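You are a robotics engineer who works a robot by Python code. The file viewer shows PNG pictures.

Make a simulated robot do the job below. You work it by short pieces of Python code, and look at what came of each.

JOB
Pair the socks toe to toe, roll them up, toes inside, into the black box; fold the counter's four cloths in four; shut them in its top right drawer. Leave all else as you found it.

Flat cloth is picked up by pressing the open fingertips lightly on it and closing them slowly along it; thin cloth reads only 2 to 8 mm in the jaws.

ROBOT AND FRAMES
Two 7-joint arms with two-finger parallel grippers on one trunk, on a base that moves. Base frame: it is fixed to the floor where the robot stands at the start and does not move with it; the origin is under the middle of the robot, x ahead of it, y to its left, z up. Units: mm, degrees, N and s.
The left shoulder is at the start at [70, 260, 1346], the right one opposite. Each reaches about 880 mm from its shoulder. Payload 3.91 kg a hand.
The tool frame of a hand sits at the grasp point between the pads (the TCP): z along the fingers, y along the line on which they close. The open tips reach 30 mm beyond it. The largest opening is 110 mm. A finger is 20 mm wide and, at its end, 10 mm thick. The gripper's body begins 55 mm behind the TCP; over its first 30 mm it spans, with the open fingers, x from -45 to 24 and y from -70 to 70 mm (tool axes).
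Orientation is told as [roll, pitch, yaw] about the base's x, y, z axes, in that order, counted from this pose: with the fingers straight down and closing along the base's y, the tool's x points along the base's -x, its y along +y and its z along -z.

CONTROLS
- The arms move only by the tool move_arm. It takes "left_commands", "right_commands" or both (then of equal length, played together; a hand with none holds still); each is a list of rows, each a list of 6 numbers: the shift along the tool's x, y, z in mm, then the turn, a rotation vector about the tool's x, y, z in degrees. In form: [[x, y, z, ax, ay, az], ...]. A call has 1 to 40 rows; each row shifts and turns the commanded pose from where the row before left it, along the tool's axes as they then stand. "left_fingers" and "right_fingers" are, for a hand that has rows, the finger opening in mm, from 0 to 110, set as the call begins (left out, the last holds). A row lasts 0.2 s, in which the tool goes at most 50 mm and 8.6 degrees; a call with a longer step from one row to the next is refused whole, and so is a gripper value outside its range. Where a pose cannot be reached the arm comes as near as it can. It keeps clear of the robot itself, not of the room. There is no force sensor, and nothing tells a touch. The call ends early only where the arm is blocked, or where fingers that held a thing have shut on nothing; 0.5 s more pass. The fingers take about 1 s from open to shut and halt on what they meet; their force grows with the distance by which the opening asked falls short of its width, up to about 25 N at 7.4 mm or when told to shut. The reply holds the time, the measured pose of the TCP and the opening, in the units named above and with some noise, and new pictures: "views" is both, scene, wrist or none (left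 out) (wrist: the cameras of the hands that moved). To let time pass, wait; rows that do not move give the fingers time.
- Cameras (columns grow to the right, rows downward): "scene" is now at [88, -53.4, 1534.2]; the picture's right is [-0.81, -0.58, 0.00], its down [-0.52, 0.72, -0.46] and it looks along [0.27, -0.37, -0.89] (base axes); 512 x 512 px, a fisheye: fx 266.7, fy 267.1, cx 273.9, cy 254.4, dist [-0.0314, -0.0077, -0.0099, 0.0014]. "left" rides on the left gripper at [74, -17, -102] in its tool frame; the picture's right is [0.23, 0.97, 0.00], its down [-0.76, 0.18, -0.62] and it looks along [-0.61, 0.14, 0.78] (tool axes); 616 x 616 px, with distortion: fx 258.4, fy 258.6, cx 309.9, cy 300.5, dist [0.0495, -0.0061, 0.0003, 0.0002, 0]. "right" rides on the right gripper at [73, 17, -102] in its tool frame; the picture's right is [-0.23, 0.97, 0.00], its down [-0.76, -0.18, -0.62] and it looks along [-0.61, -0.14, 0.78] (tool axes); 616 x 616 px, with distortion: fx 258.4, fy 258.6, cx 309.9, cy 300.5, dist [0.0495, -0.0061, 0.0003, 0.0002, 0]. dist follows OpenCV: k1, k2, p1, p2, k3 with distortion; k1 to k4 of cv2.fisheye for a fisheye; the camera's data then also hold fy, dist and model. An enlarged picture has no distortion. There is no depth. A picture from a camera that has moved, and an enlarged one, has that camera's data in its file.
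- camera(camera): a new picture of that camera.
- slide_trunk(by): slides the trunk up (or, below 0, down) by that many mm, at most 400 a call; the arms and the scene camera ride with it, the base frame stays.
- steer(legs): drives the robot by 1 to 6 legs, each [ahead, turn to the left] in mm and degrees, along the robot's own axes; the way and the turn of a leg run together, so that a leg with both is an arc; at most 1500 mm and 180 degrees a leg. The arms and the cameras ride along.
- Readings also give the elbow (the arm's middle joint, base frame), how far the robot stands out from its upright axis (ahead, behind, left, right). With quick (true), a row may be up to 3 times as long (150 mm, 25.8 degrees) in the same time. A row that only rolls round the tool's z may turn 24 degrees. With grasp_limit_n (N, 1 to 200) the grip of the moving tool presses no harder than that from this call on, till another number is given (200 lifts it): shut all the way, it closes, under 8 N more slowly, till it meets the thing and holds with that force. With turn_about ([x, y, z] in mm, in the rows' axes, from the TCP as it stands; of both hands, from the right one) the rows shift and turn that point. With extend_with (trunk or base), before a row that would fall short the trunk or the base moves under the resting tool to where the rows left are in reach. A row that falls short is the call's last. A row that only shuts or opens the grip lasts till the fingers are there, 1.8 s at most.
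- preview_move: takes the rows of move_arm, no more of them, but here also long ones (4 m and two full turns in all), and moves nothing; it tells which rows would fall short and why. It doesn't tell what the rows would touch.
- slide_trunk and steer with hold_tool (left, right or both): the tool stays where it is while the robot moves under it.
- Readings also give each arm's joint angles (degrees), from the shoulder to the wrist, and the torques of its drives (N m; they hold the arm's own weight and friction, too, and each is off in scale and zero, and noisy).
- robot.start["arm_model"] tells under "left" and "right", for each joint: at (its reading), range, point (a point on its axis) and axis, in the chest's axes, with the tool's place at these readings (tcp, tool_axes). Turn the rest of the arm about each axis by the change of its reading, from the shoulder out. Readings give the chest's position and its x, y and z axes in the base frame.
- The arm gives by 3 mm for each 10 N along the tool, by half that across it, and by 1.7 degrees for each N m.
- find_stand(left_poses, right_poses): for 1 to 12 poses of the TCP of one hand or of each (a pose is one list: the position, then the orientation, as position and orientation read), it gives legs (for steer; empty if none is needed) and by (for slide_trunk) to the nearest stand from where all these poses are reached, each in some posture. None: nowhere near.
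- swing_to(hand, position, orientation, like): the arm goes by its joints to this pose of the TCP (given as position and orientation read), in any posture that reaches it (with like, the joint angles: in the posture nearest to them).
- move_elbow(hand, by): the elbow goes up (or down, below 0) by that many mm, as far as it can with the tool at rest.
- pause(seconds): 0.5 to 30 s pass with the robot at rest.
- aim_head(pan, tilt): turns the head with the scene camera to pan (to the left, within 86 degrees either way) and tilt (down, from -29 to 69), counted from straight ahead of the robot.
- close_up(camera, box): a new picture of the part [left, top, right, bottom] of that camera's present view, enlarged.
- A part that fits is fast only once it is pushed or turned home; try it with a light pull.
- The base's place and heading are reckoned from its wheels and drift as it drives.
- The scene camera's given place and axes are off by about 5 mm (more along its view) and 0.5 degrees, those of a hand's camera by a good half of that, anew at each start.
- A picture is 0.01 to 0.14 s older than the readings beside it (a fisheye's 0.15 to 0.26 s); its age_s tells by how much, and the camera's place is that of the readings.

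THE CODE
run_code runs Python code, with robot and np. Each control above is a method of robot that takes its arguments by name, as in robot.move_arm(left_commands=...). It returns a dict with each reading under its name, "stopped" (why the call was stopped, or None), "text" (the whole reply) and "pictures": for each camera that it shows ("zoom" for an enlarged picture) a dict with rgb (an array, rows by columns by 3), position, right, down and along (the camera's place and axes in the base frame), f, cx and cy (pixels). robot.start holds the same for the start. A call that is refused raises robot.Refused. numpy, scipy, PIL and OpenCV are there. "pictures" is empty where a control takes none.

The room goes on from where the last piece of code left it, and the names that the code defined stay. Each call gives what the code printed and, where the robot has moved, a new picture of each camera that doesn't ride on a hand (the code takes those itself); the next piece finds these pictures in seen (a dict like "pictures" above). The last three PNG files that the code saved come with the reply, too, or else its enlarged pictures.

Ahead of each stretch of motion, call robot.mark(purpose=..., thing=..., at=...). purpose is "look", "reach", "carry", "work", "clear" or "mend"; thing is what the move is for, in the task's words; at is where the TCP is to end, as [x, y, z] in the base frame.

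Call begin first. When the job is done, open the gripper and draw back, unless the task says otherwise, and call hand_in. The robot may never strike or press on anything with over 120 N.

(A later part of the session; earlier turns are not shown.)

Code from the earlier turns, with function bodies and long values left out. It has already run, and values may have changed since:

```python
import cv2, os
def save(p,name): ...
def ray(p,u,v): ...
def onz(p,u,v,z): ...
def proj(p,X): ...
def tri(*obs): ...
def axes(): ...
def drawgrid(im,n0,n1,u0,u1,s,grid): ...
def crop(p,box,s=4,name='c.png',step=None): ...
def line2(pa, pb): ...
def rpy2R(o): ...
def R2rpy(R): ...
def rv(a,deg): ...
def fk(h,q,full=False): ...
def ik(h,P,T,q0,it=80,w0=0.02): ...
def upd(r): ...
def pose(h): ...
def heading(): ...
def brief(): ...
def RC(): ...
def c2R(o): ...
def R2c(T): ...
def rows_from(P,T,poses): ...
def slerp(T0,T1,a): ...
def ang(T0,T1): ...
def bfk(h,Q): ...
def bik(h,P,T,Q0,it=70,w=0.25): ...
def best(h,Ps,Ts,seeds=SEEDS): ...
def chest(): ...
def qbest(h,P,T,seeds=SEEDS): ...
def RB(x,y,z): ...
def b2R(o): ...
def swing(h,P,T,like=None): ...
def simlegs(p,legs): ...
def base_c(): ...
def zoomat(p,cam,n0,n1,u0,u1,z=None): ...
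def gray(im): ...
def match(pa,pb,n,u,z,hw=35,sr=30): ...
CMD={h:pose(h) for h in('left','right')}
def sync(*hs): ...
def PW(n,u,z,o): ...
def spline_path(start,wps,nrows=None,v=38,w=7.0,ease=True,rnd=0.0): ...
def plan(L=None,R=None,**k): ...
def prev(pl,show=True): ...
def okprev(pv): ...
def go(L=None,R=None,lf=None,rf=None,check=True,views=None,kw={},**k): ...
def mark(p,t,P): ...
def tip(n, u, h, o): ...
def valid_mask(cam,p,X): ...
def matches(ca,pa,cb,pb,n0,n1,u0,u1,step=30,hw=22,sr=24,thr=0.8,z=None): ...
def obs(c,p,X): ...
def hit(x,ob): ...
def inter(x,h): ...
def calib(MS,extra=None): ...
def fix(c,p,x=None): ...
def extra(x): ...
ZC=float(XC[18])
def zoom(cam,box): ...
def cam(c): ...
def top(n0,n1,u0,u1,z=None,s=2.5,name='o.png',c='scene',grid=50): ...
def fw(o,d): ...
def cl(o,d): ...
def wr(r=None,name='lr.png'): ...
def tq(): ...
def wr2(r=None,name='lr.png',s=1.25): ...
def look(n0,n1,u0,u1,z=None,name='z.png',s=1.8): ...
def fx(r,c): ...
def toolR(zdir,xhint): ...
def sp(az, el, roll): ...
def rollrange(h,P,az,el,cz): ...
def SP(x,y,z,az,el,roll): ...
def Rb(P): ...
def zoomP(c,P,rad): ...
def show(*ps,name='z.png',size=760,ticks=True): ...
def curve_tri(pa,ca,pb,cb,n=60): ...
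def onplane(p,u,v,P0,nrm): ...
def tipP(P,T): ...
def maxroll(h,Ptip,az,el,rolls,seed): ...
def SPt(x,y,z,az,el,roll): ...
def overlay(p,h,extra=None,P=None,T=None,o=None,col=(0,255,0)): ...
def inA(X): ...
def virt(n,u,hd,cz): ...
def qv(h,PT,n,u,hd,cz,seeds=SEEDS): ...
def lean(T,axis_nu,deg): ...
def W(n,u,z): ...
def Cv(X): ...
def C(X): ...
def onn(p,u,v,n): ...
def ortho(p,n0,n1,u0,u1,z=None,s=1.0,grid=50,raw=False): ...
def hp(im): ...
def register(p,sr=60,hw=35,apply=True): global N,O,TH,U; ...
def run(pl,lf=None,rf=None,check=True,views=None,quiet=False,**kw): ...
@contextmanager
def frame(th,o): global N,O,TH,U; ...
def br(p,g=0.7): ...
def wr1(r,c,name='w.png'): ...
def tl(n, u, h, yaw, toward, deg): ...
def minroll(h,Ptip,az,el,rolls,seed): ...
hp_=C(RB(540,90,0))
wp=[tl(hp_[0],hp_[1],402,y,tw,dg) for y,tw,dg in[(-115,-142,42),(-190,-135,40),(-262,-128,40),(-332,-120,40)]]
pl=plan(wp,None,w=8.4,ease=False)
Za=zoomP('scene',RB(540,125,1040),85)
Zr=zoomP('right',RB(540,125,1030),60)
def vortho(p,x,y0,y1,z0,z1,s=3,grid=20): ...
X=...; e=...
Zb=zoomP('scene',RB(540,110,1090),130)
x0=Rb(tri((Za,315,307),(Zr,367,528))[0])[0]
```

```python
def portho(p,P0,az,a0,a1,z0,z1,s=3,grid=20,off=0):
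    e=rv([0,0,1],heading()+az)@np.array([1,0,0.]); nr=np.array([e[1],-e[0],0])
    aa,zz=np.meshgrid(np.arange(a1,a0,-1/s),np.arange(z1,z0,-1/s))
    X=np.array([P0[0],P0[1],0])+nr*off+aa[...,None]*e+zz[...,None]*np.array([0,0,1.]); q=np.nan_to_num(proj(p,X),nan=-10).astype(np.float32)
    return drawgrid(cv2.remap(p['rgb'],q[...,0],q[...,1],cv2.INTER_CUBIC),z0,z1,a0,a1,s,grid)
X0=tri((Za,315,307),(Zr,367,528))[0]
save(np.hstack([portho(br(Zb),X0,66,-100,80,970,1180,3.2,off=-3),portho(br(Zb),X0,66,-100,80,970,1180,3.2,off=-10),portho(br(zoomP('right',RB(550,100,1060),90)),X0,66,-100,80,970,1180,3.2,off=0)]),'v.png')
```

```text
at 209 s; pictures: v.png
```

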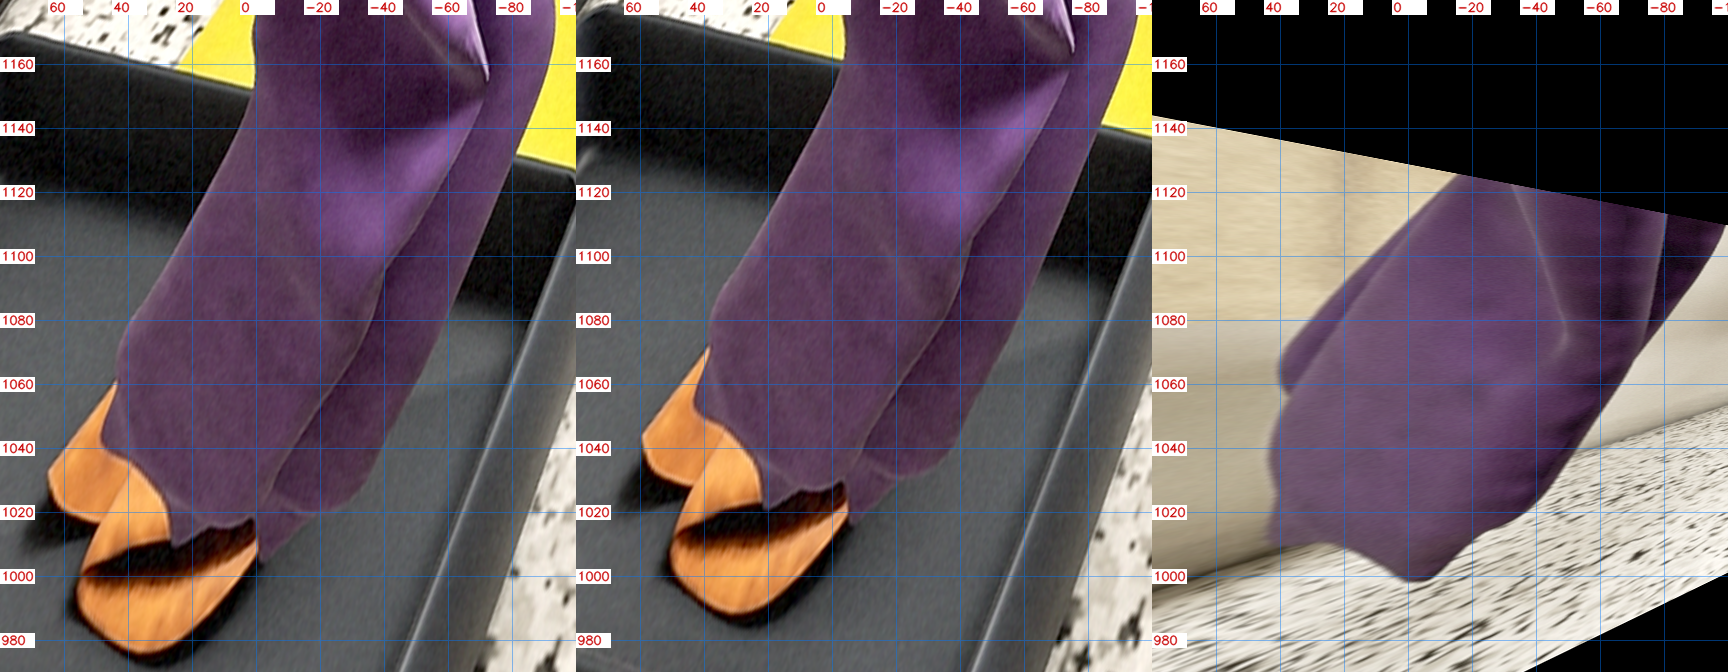

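```python
mark("mend","purple pair: lay it down to square the feet",W(672,850,ZC+38))
wp=[tl(680,590,340,-332,-112,38),tl(732,603,275,-333,-105,34),tl(732,603,250,-333,-105,33)]
pl=plan(wp,None,v=25)
pl['left']+=spline_path(pl['left'][-1],[tl(727,628,234,-333,-105,32),tl(712,690,176,-336,-100,26),tl(692,775,92,-341,-95,18),tl(676,845,16,-345,-90,8)],v=17,w=5)
prev(pl); r=run(pl)
Za=top(580,860,560,920,ZC+6,2.4); show(zoomP('right',W(710,720,ZC+20),170),zoomP('left',W(690,780,ZC+10),90))
```

```text
35 rows: every row is in reach
  left tips [675.4 844.4  14.4] err [-0.5 -0.5 -1.6] 0.2 open 5.6 q [  65   56 -124  110  -30  -31 -159]
at 217 s; pictures: scene, o.png, z.png
```

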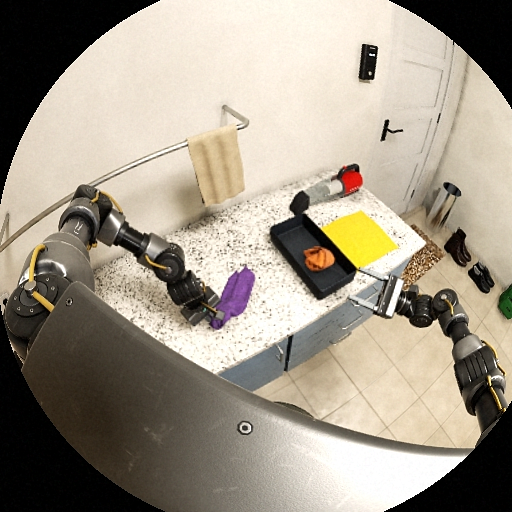

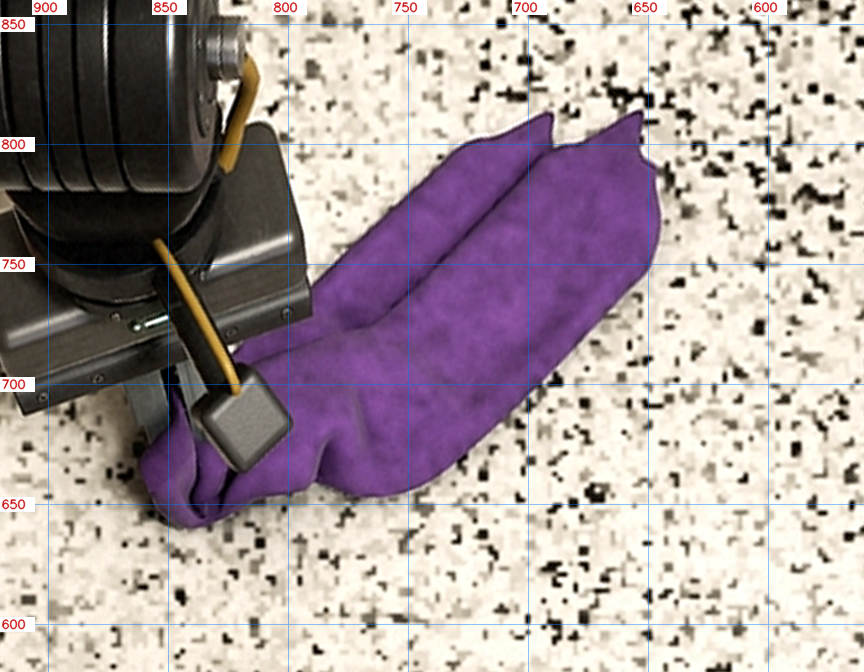

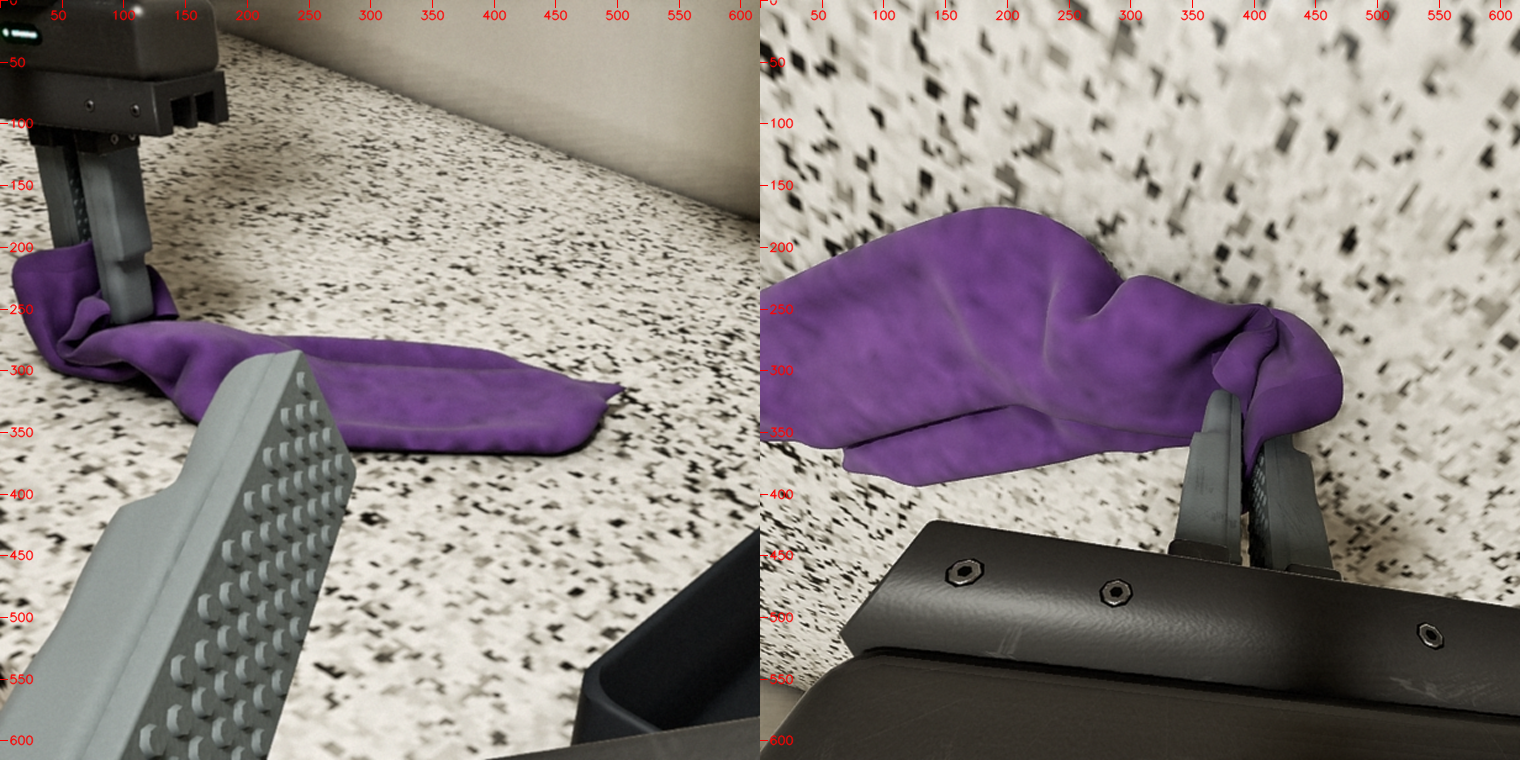

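```python
r=go([tl(680,875,14,-350,-90,8),tl(685,900,8,-356,-90,4)],None,v=14)
r=go(tl(686,922,7,-357,-90,3),None,lf=50,nrows=3,ease=False)
r=go([tl(686,922,45,-357,-90,3),tl(720,900,110,-345,-90,10)],None,v=25)
Za=top(580,860,600,980,ZC+6,2.4); show(zoomP('right',W(710,800,ZC+20),170),cam('left'))
```

```text
left tips [684.6 898.6   8.2] err [-0.5 -1.2  0.1] 0.5 open 5.6 q [  65   59 -129  110  -28  -30 -173]
  left tips [684.9 920.9   5.8] err [-1.2 -0.9 -1.2] 0.5 open 50.0 q [  71   57 -142  111  -21  -30 -172]
  left tips [719.7 900.  109.4] err [-0.4  0.1 -0.6] 0.2 open 50.0 q [  76   76 -122  122  -40  -26 -165]
at 221 s; pictures: scene, o.png, z.png
```

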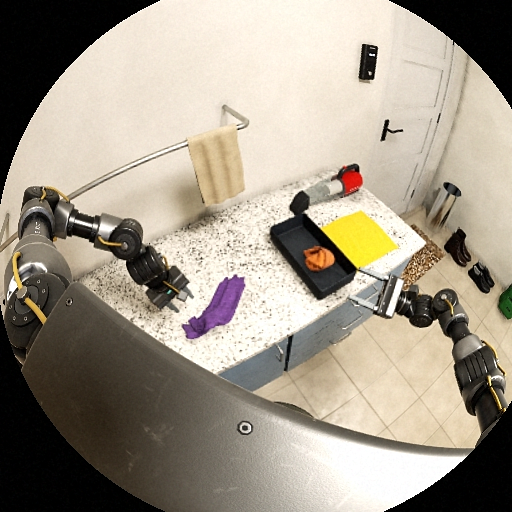

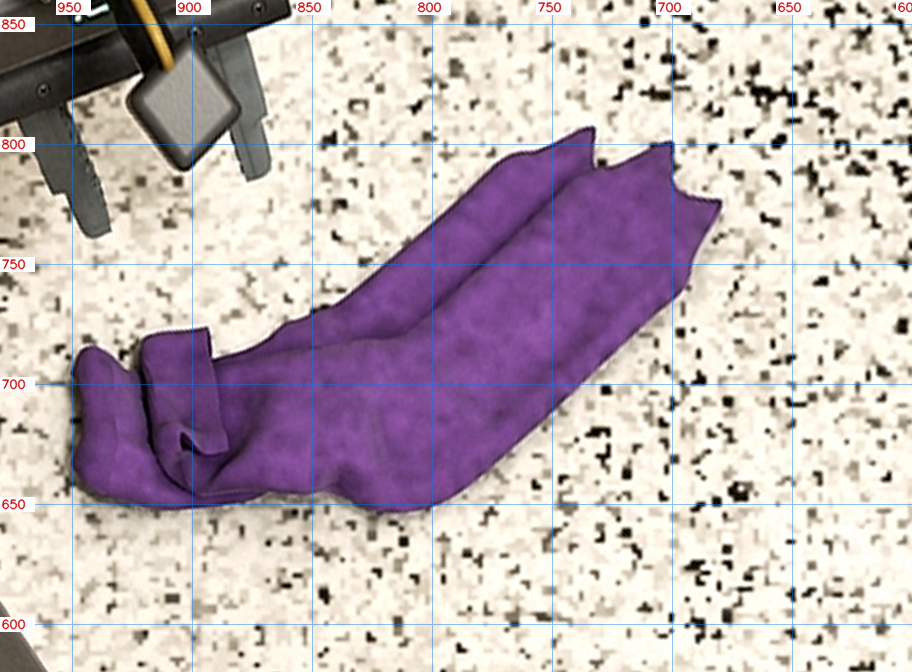

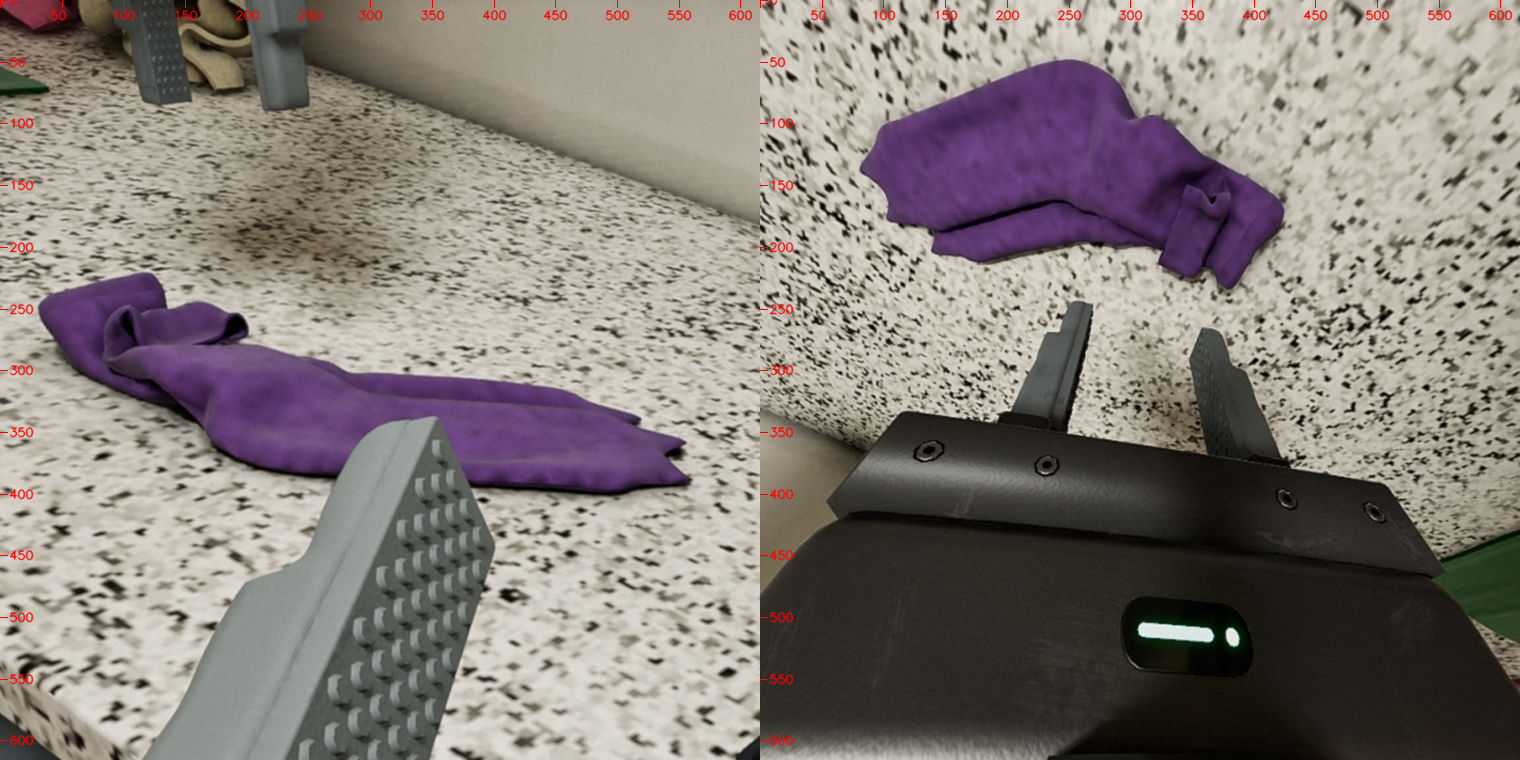

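```python
Pq=W(685,915,ZC+10)
Za=zoomP('scene',Pq,65); Zr=zoomP('right',Pq,65); Zl=zoomP('left',Pq,65); show(br(Za,.6),br(Zr,.6),br(Zl,.6),size=620)
```

```text
at 221 s; pictures: z.png
```

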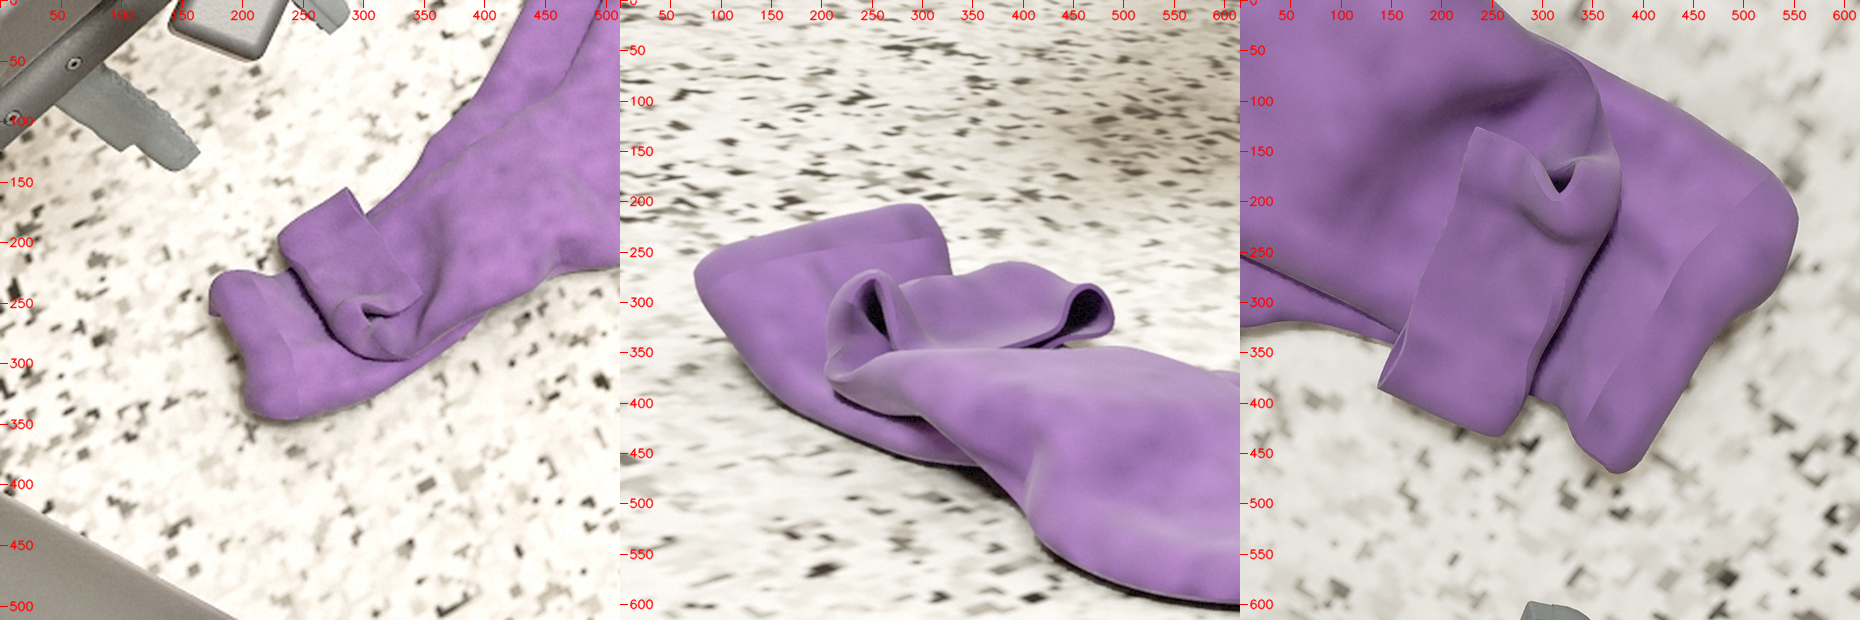

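```python
for k,o in [('far corner',((Za,287,155),(Zl,138,386))),('near corner',((Za,348,243),(Zl,235,126))),('far fold',((Za,230,195),(Zl,262,434))),('arch',((Za,185,225),(Zl,375,472)))]:
    X,e=tri(*o); print(k,C(X)-[0,0,ZC],e)
for yaw in(-270,-90): print(qbest('left',*tl(697,903,12,yaw,-90,8)),qbest('left',*tl(697,990,25,yaw,-90,8)))
```

```text
far corner [713.3 892.2  23. ] [0.0, 0.0]
near corner [665.1 884.5  20.4] [0.3, 0.3]
far fold [707.9 918.7  24.8] [0.1, 0.1]
arch [698.7 938.2  37.7] [1.0, 1.0]
(array([  19.4,   66.4,  -64.8,  109.2,  -44.8,  -33. , -104.2]), np.float64(34.83283132401172)) (array([   1.2,   77.2,  -58.1,  114.2,  -30.5,  -29.6, -112.8]), np.float64(29.83091753843388))
(array([ 13.6,  65.2, -56.4, 109. , -47.9, -33.8,  74.3]), np.float64(35.03684353785778)) (array([ -0.4,  77. , -56. , 114.2, -31. , -29.7,  67. ]), np.float64(29.83606459407295))
at 221 s; pictures: none, as the robot has not moved
```

```python
mark("mend","upper purple sock: pull it toe to toe",W(697,985,ZC+65))
r=go([tl(692,897,55,-270,-90,6),tl(690,896,12,-270,-90,6)],None,lf=72,v=25)
r=go(CMD['left'],None,lf=0,nrows=1,views='wrist',kw=dict(grasp_limit_n=15)); wr1(r,'left')
r=go([tl(692,910,42,-270,-90,6),tl(696,950,48,-270,-90,6),tl(698,972,42,-270,-90,6)],None,v=16)
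Za=top(600,860,640,1020,ZC+6,2.4); show(zoomP('right',W(700,860,ZC+20),150))
```

```text
left tips [689.5 894.9  11.4] err [-0.5 -1.  -0.6] 0.2 open 72.0 q [  60   62 -121  110  -30  -30  -91]
  left tips [689.9 894.8  11.1] err [ 0.  -1.1 -0.9] 0.3 open 6.8 q [  60   62 -121  110  -30  -30  -91]
  left tips [698.8 971.6  41. ] err [ 0.9 -0.3 -1. ] 0.3 open 6.8 q [  59   76 -122  117  -25  -29 -101]
at 231 s; pictures: scene, w.png, o.png, z.png
```

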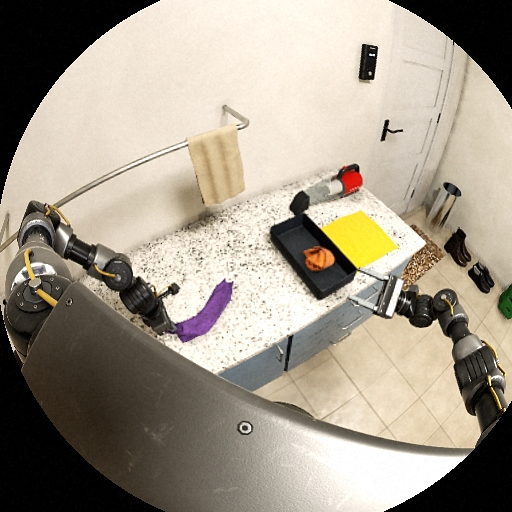

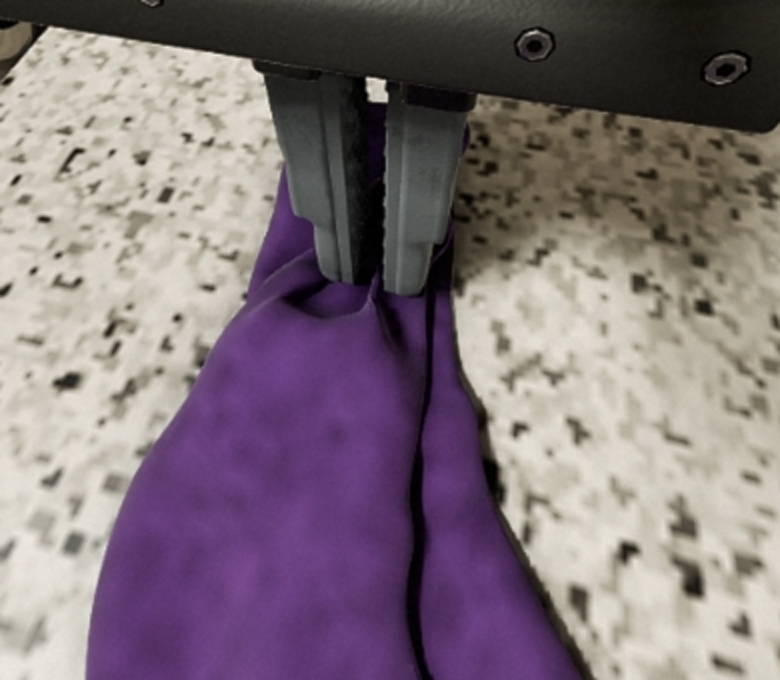

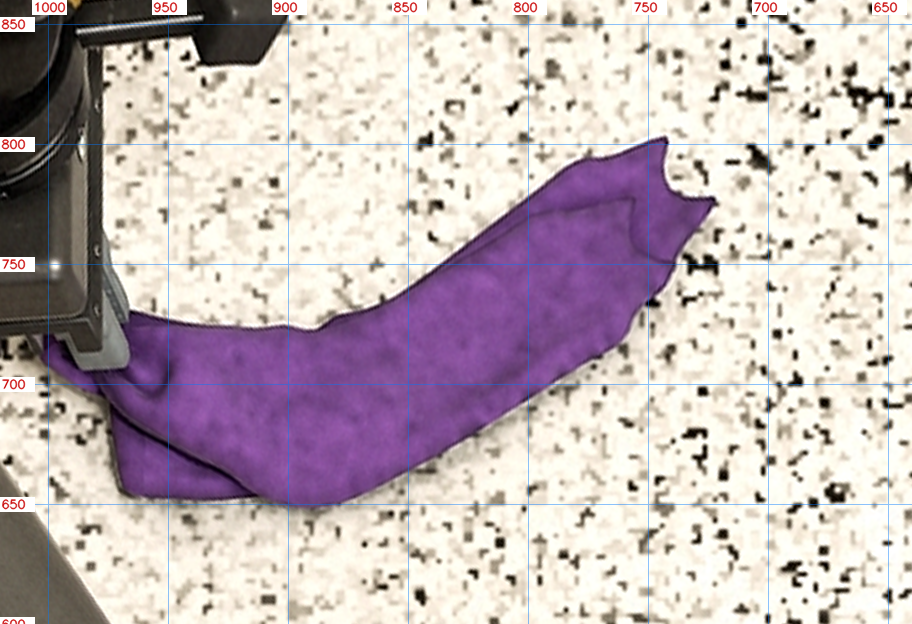

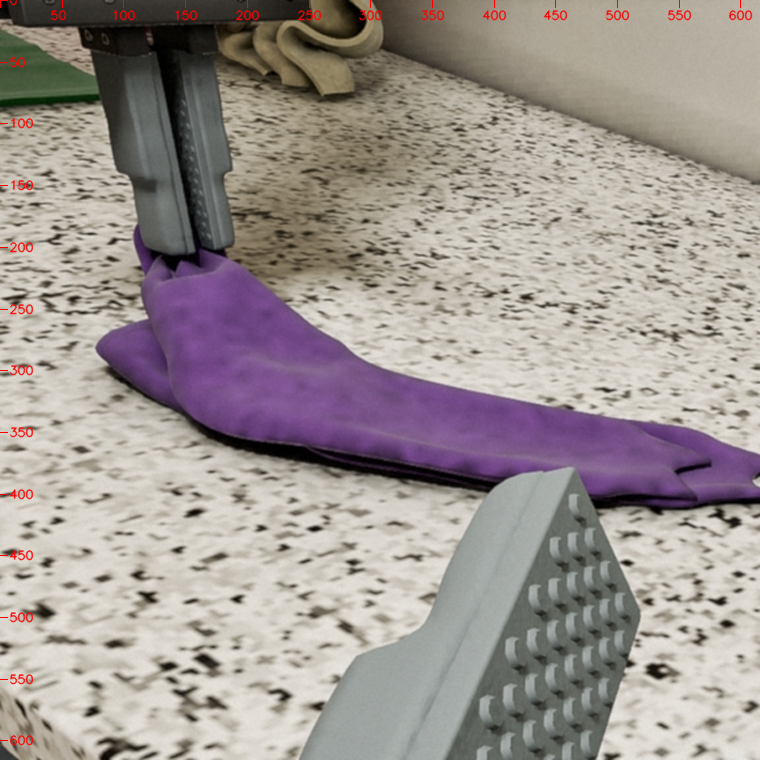

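```python
r=go(tl(690,975,12,-270,-90,6),None,v=14)
r=go(CMD['left'],None,lf=62,nrows=2)
fa=-54.5  # azimuth toward the toe
mark("reach","toes of the purple pair",W(768,755,ZC+30))
r=go([tl(692,975,50,-265,-90,6),tl(740,860,90,-205,-70,6),tl(768,755,70,-144,-55,3)],None,v=30,w=8)
Za=top(600,860,660,1060,ZC+6,2.3); show(zoomP('right',W(700,880,ZC+20),170),cam('left'))
```

```text
left tips [690.2 974.1  10.9] err [ 0.3 -0.8 -1.1] 0.3 open 6.8 q [  54   72 -123  113  -19  -30 -103]
  left tips [690.1 973.3  10.8] err [ 0.2 -1.6 -1.2] 0.3 open 62.4 q [  54   72 -123  113  -20  -30 -102]
  left tips [768.5 754.5  69.8] err [ 0.6 -0.5 -0.2] 0.1 open 62.4 q [  67   50 -100   92  -60  -18   41]
at 237 s; pictures: scene, o.png, z.png
```

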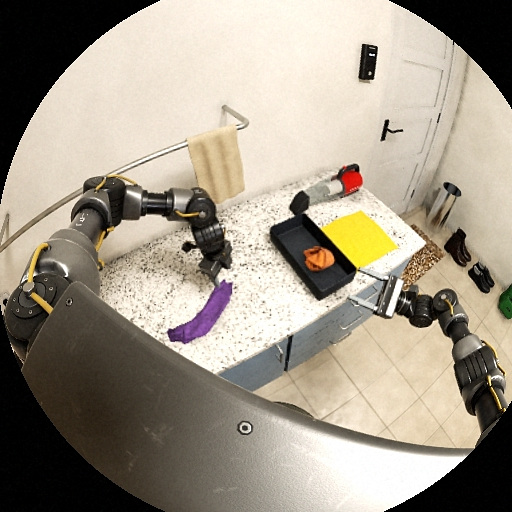

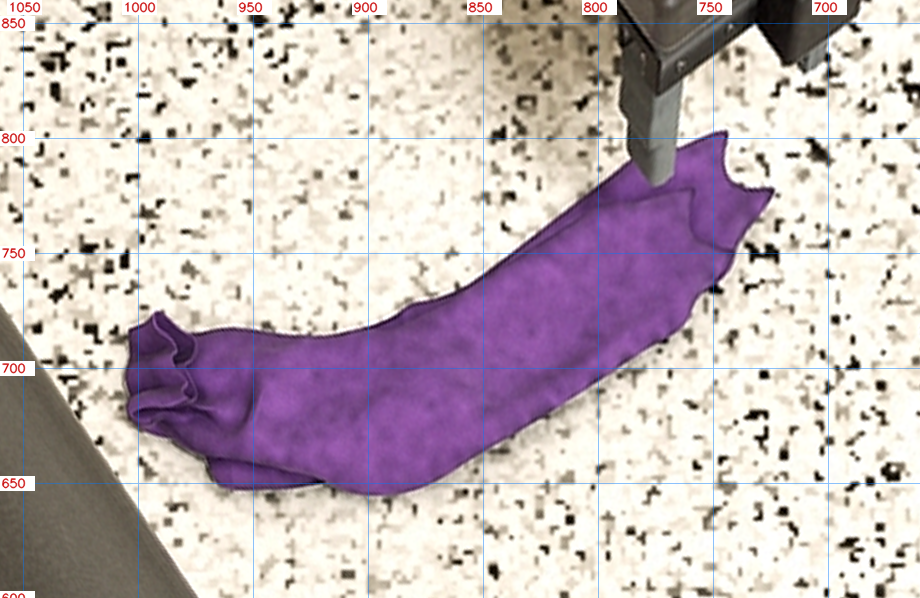

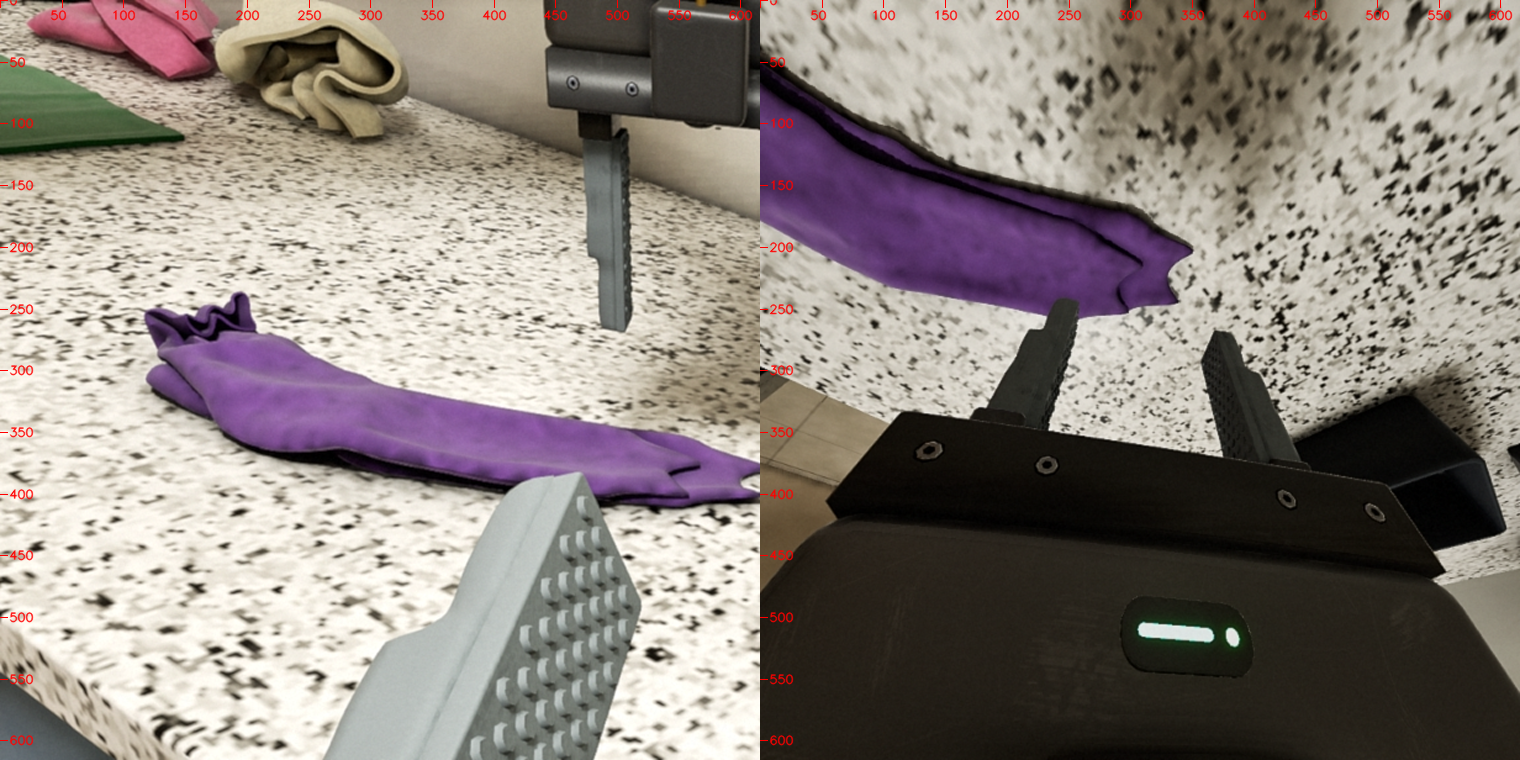

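```python
for n,u,az in [(740,795,-54.5),(710,845,-54.5),(690,910,-75),(685,970,-90)]:
    print([round(qbest('left',*tl(n,u,16,az-90,az,d))[1]) for d in(-20,0,30,52)], qbest('left',*tl(n,u,16,az-90,az,52))[0])
```

```text
[11, 21, 39, 43] [ -1.3  52.7 -63.  100.6  36.  -31.  -37.5]
[13, 22, 33, 40] [ -9.7  54.  -63.  104.2  44.1 -27.8 -42.2]
[11, 26, 33, 43] [-12.7  65.1 -69.6 100.5  39.5  -5.4 -40.7]
[11, 31, 35, 47] [-14.9  70.5 -72.4  93.1  37.1  13.4 -42.2]
at 237 s; pictures: none, as the robot has not moved
```

```python
def SS(o,az,s,h,ln=0,w=0):
    a=np.radians(az); g=-np.array([np.cos(a),np.sin(a)]); p=np.array(o)+g*s+np.array([-np.sin(a),np.cos(a)])*w
    return tl(p[0],p[1],h,az-90,az,ln)
o1=(778,741)
mark("reach","toes of the purple pair",SS(o1,fa,20,0))
r=go([SS(o1,fa,20,14,-2),SS(o1,fa,20,0.8,-2)],None,lf=48,v=14)
r=go(SS(o1,fa,38,1.2,-2),None,lf=0,nrows=5,ease=False,kw=dict(grasp_limit_n=7.5))
r=go(SS(o1,fa,40,2.2,-2),None,lf=0,nrows=2,ease=False,kw=dict(grasp_limit_n=20))
def side(P,rad=75,name='z.png',g=.7):
    show(br(zoomP('right',P,rad),g),br(zoomP('left',P,rad*.85),g),br(zoomP('scene',P,rad*1.2),g),size=620,name=name)
side(SS(o1,fa,45,15)[0]-[0,0,30])
```

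```text
left tips [766.6 756.1   2.4] err [ 0.1 -1.1  1.6] 0.2 open 47.2 q [  62   43 -103   77  -55  -12   34]
  left tips [755.7 770.6   2.8] err [-0.2 -1.3  1.6] 0.1 open 28.8 q [  61   45 -103   81  -55  -14   35]
  left tips [754.9 772.1   3.2] err [ 0.2 -1.3  1. ] 0.2 open 4.8 q [  61   45 -102   81  -55  -14   36]
at 242 s; pictures: scene, z.png
```

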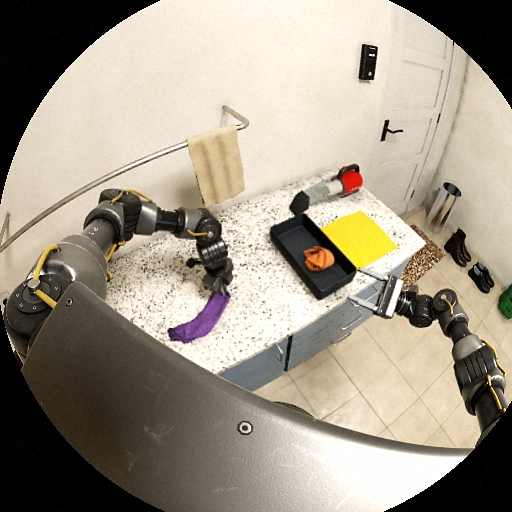

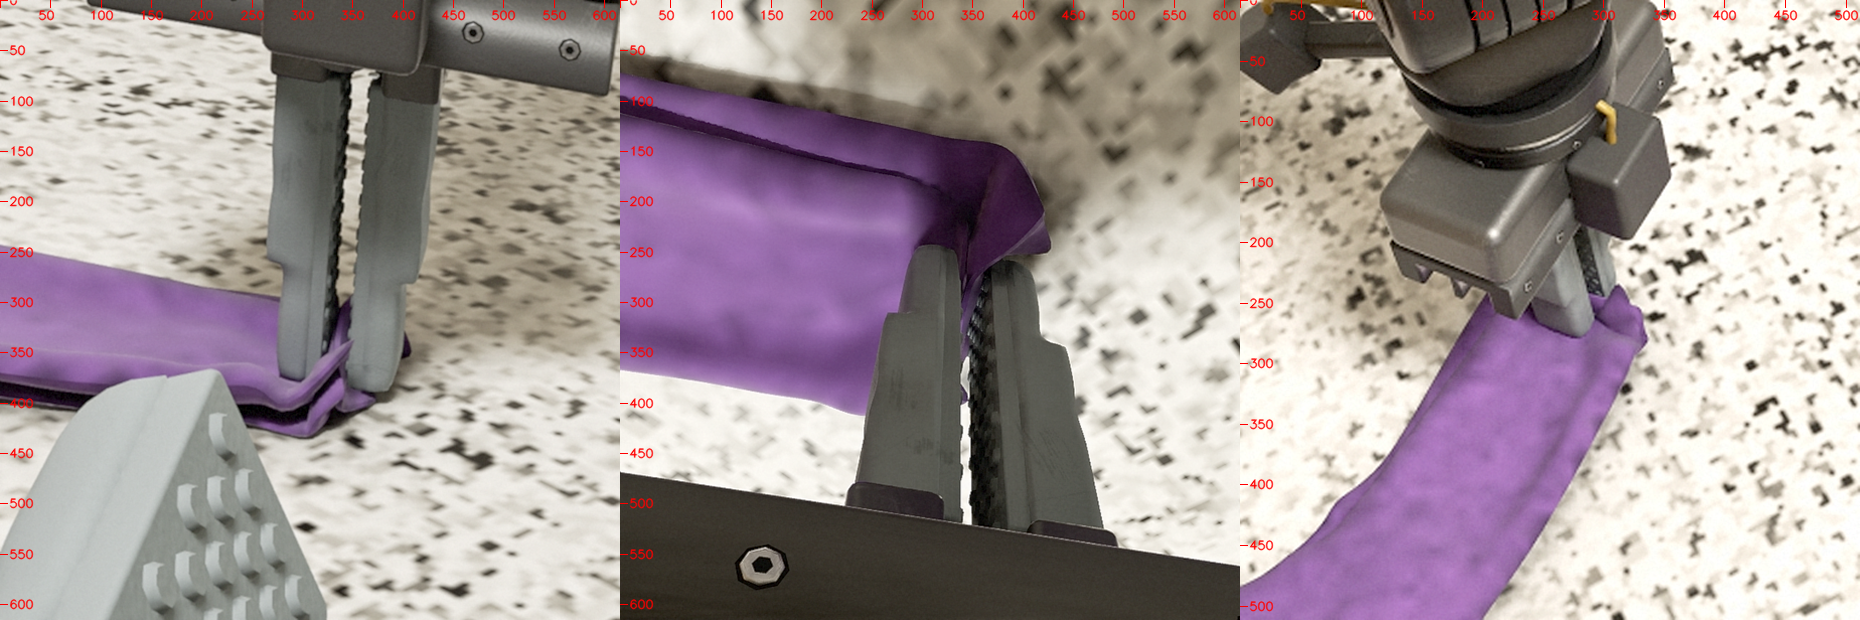

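```python
mark("work","purple pair: roll it up",SS(o1,fa,98,17,52))
r=go([SS(o1,fa,48,24,12),SS(o1,fa,68,36,30),SS(o1,fa,90,30,46),SS(o1,fa,100,17,52)],None,v=14,w=7)
side(SS(o1,fa,85,15)[0]-[0,0,30],name='a.png')
```

```text
left tips [720.5 821.7  17.3] err [ 0.5 -0.8  0.3] 0.3 open 4.4 q [  26   55 -113  101   62  -38  -28]
at 247 s; pictures: scene, a.png
```

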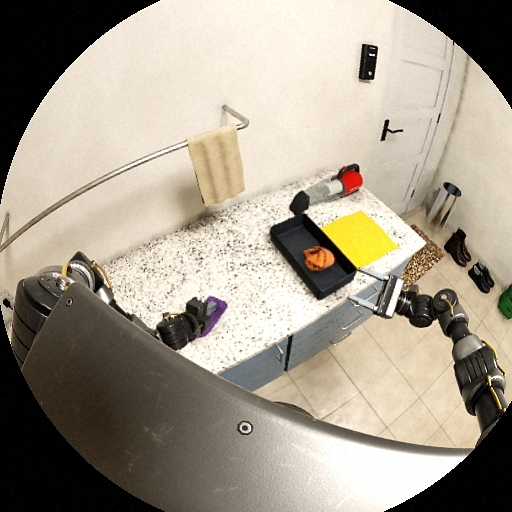

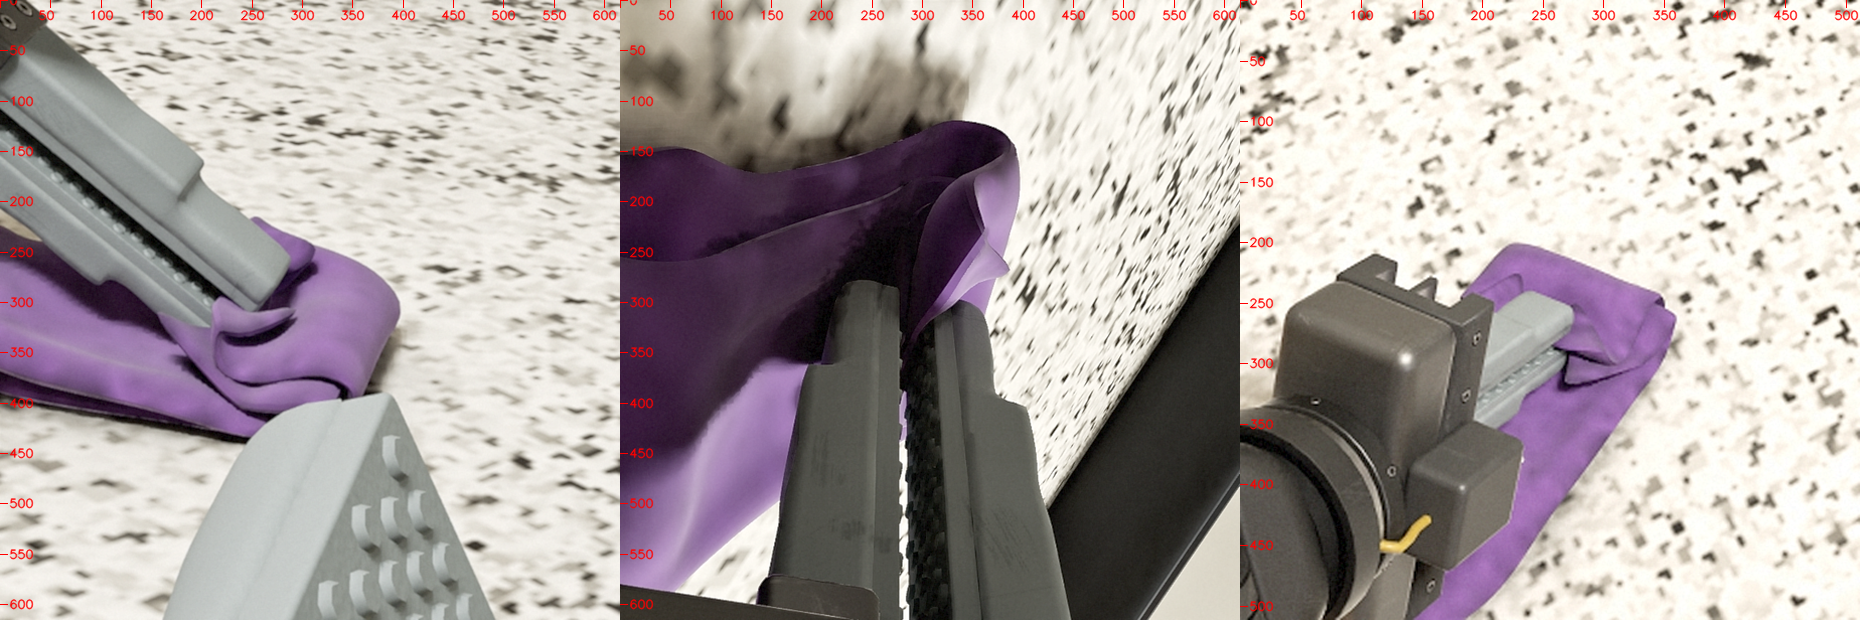

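```python
r=go(SS(o1,fa,103,22,52),None,lf=16,nrows=2)
r=go([SS(o1,fa,128,32,50),SS(o1,fa,120,62,30),SS(o1,fa,85,60,0)],None,v=20,w=8)
side(SS(o1,fa,90,12)[0]-[0,0,30],name='a.png'); Za=top(600,860,700,1060,ZC+10,2.3)
```

```text
left tips [718.5 824.2  22.3] err [ 0.2 -0.7  0.3] 0.3 open 16.4 q [  25   55 -113  103   63  -38  -30]
  left tips [728.3 809.8  60.2] err [-0.4 -0.3  0.2] 0.4 open 16.4 q [  69   54 -110  103  -56  -20   47]
at 251 s; pictures: scene, a.png, o.png
```

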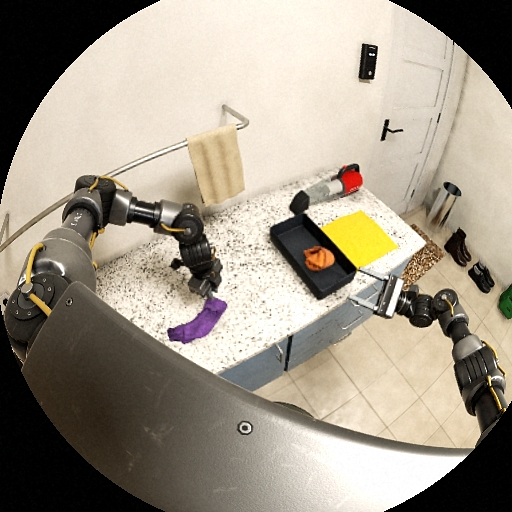

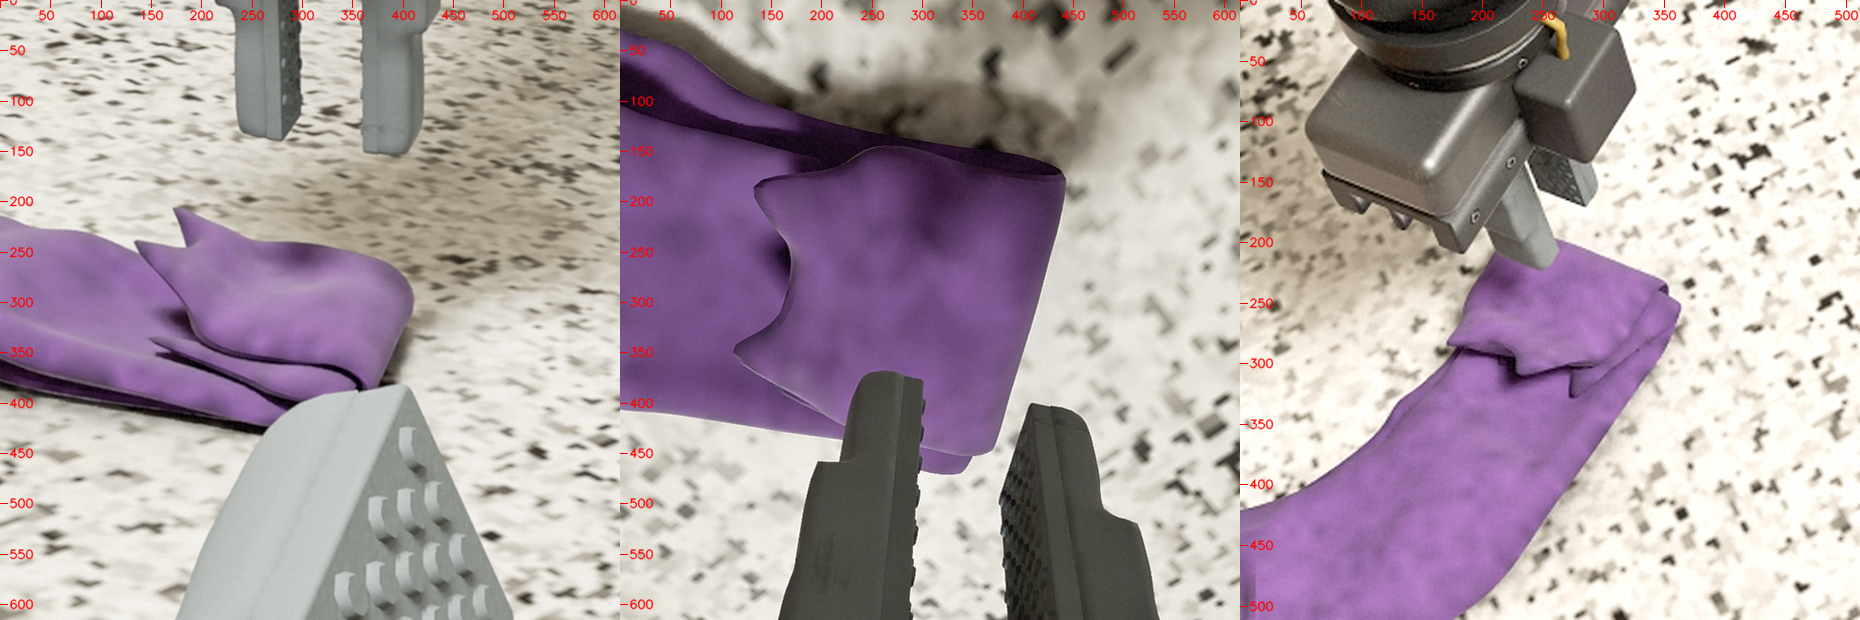

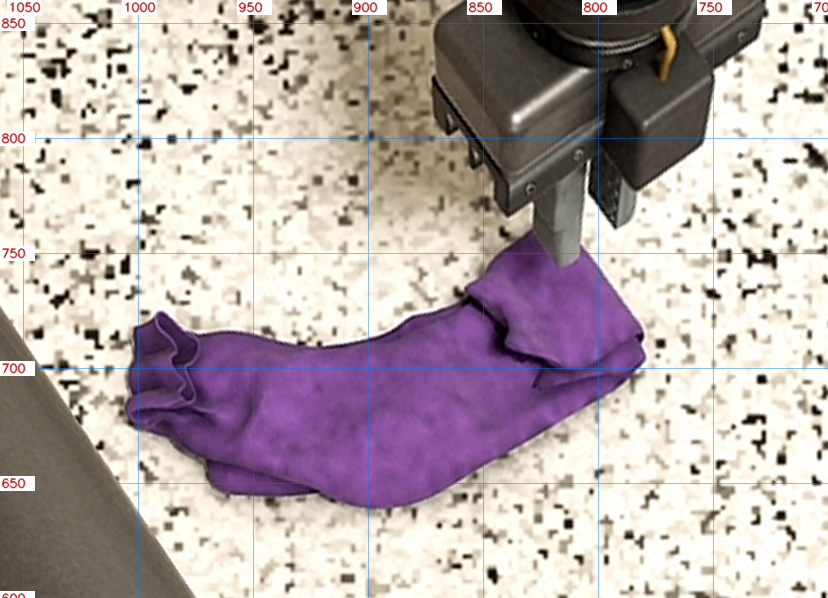

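```python
def grab(o,az,s0,s1,hb=1.0,hf=6.0,w=0):
    # rear pad face at s0, front pad face at s1; tips at heights hb and hf; the front finger stays while the jaws shut
    op=s1-s0; ln=-np.degrees(np.arctan2(hf-hb,op+10)); sm=(s0+s1)/2; hm=(hb+hf)/2
    go([SS(o,az,sm,hm+28,ln,w),SS(o,az,sm,hm,ln,w)],None,lf=op,v=16)
    r=go(SS(o,az,s1-7,hf-2,ln,w),None,lf=0,nrows=4,ease=False,kw=dict(grasp_limit_n=12))
    return r
grab(o1,fa,63,102,w=2)
side(SS(o1,fa,100,12)[0]-[0,0,30],name='a.png')
```

```text
left tips [731.8 808.2   4.6] err [ 0.2 -1.1  1.1] 0.2 open 39.2 q [  65   46 -112   88  -53  -12   41]
  left tips [724.  818.4   5.6] err [-0.5 -1.1  1.6] 0.1 open 19.6 q [  64   48 -112   90  -53  -14   42]
at 253 s; pictures: scene, a.png
```

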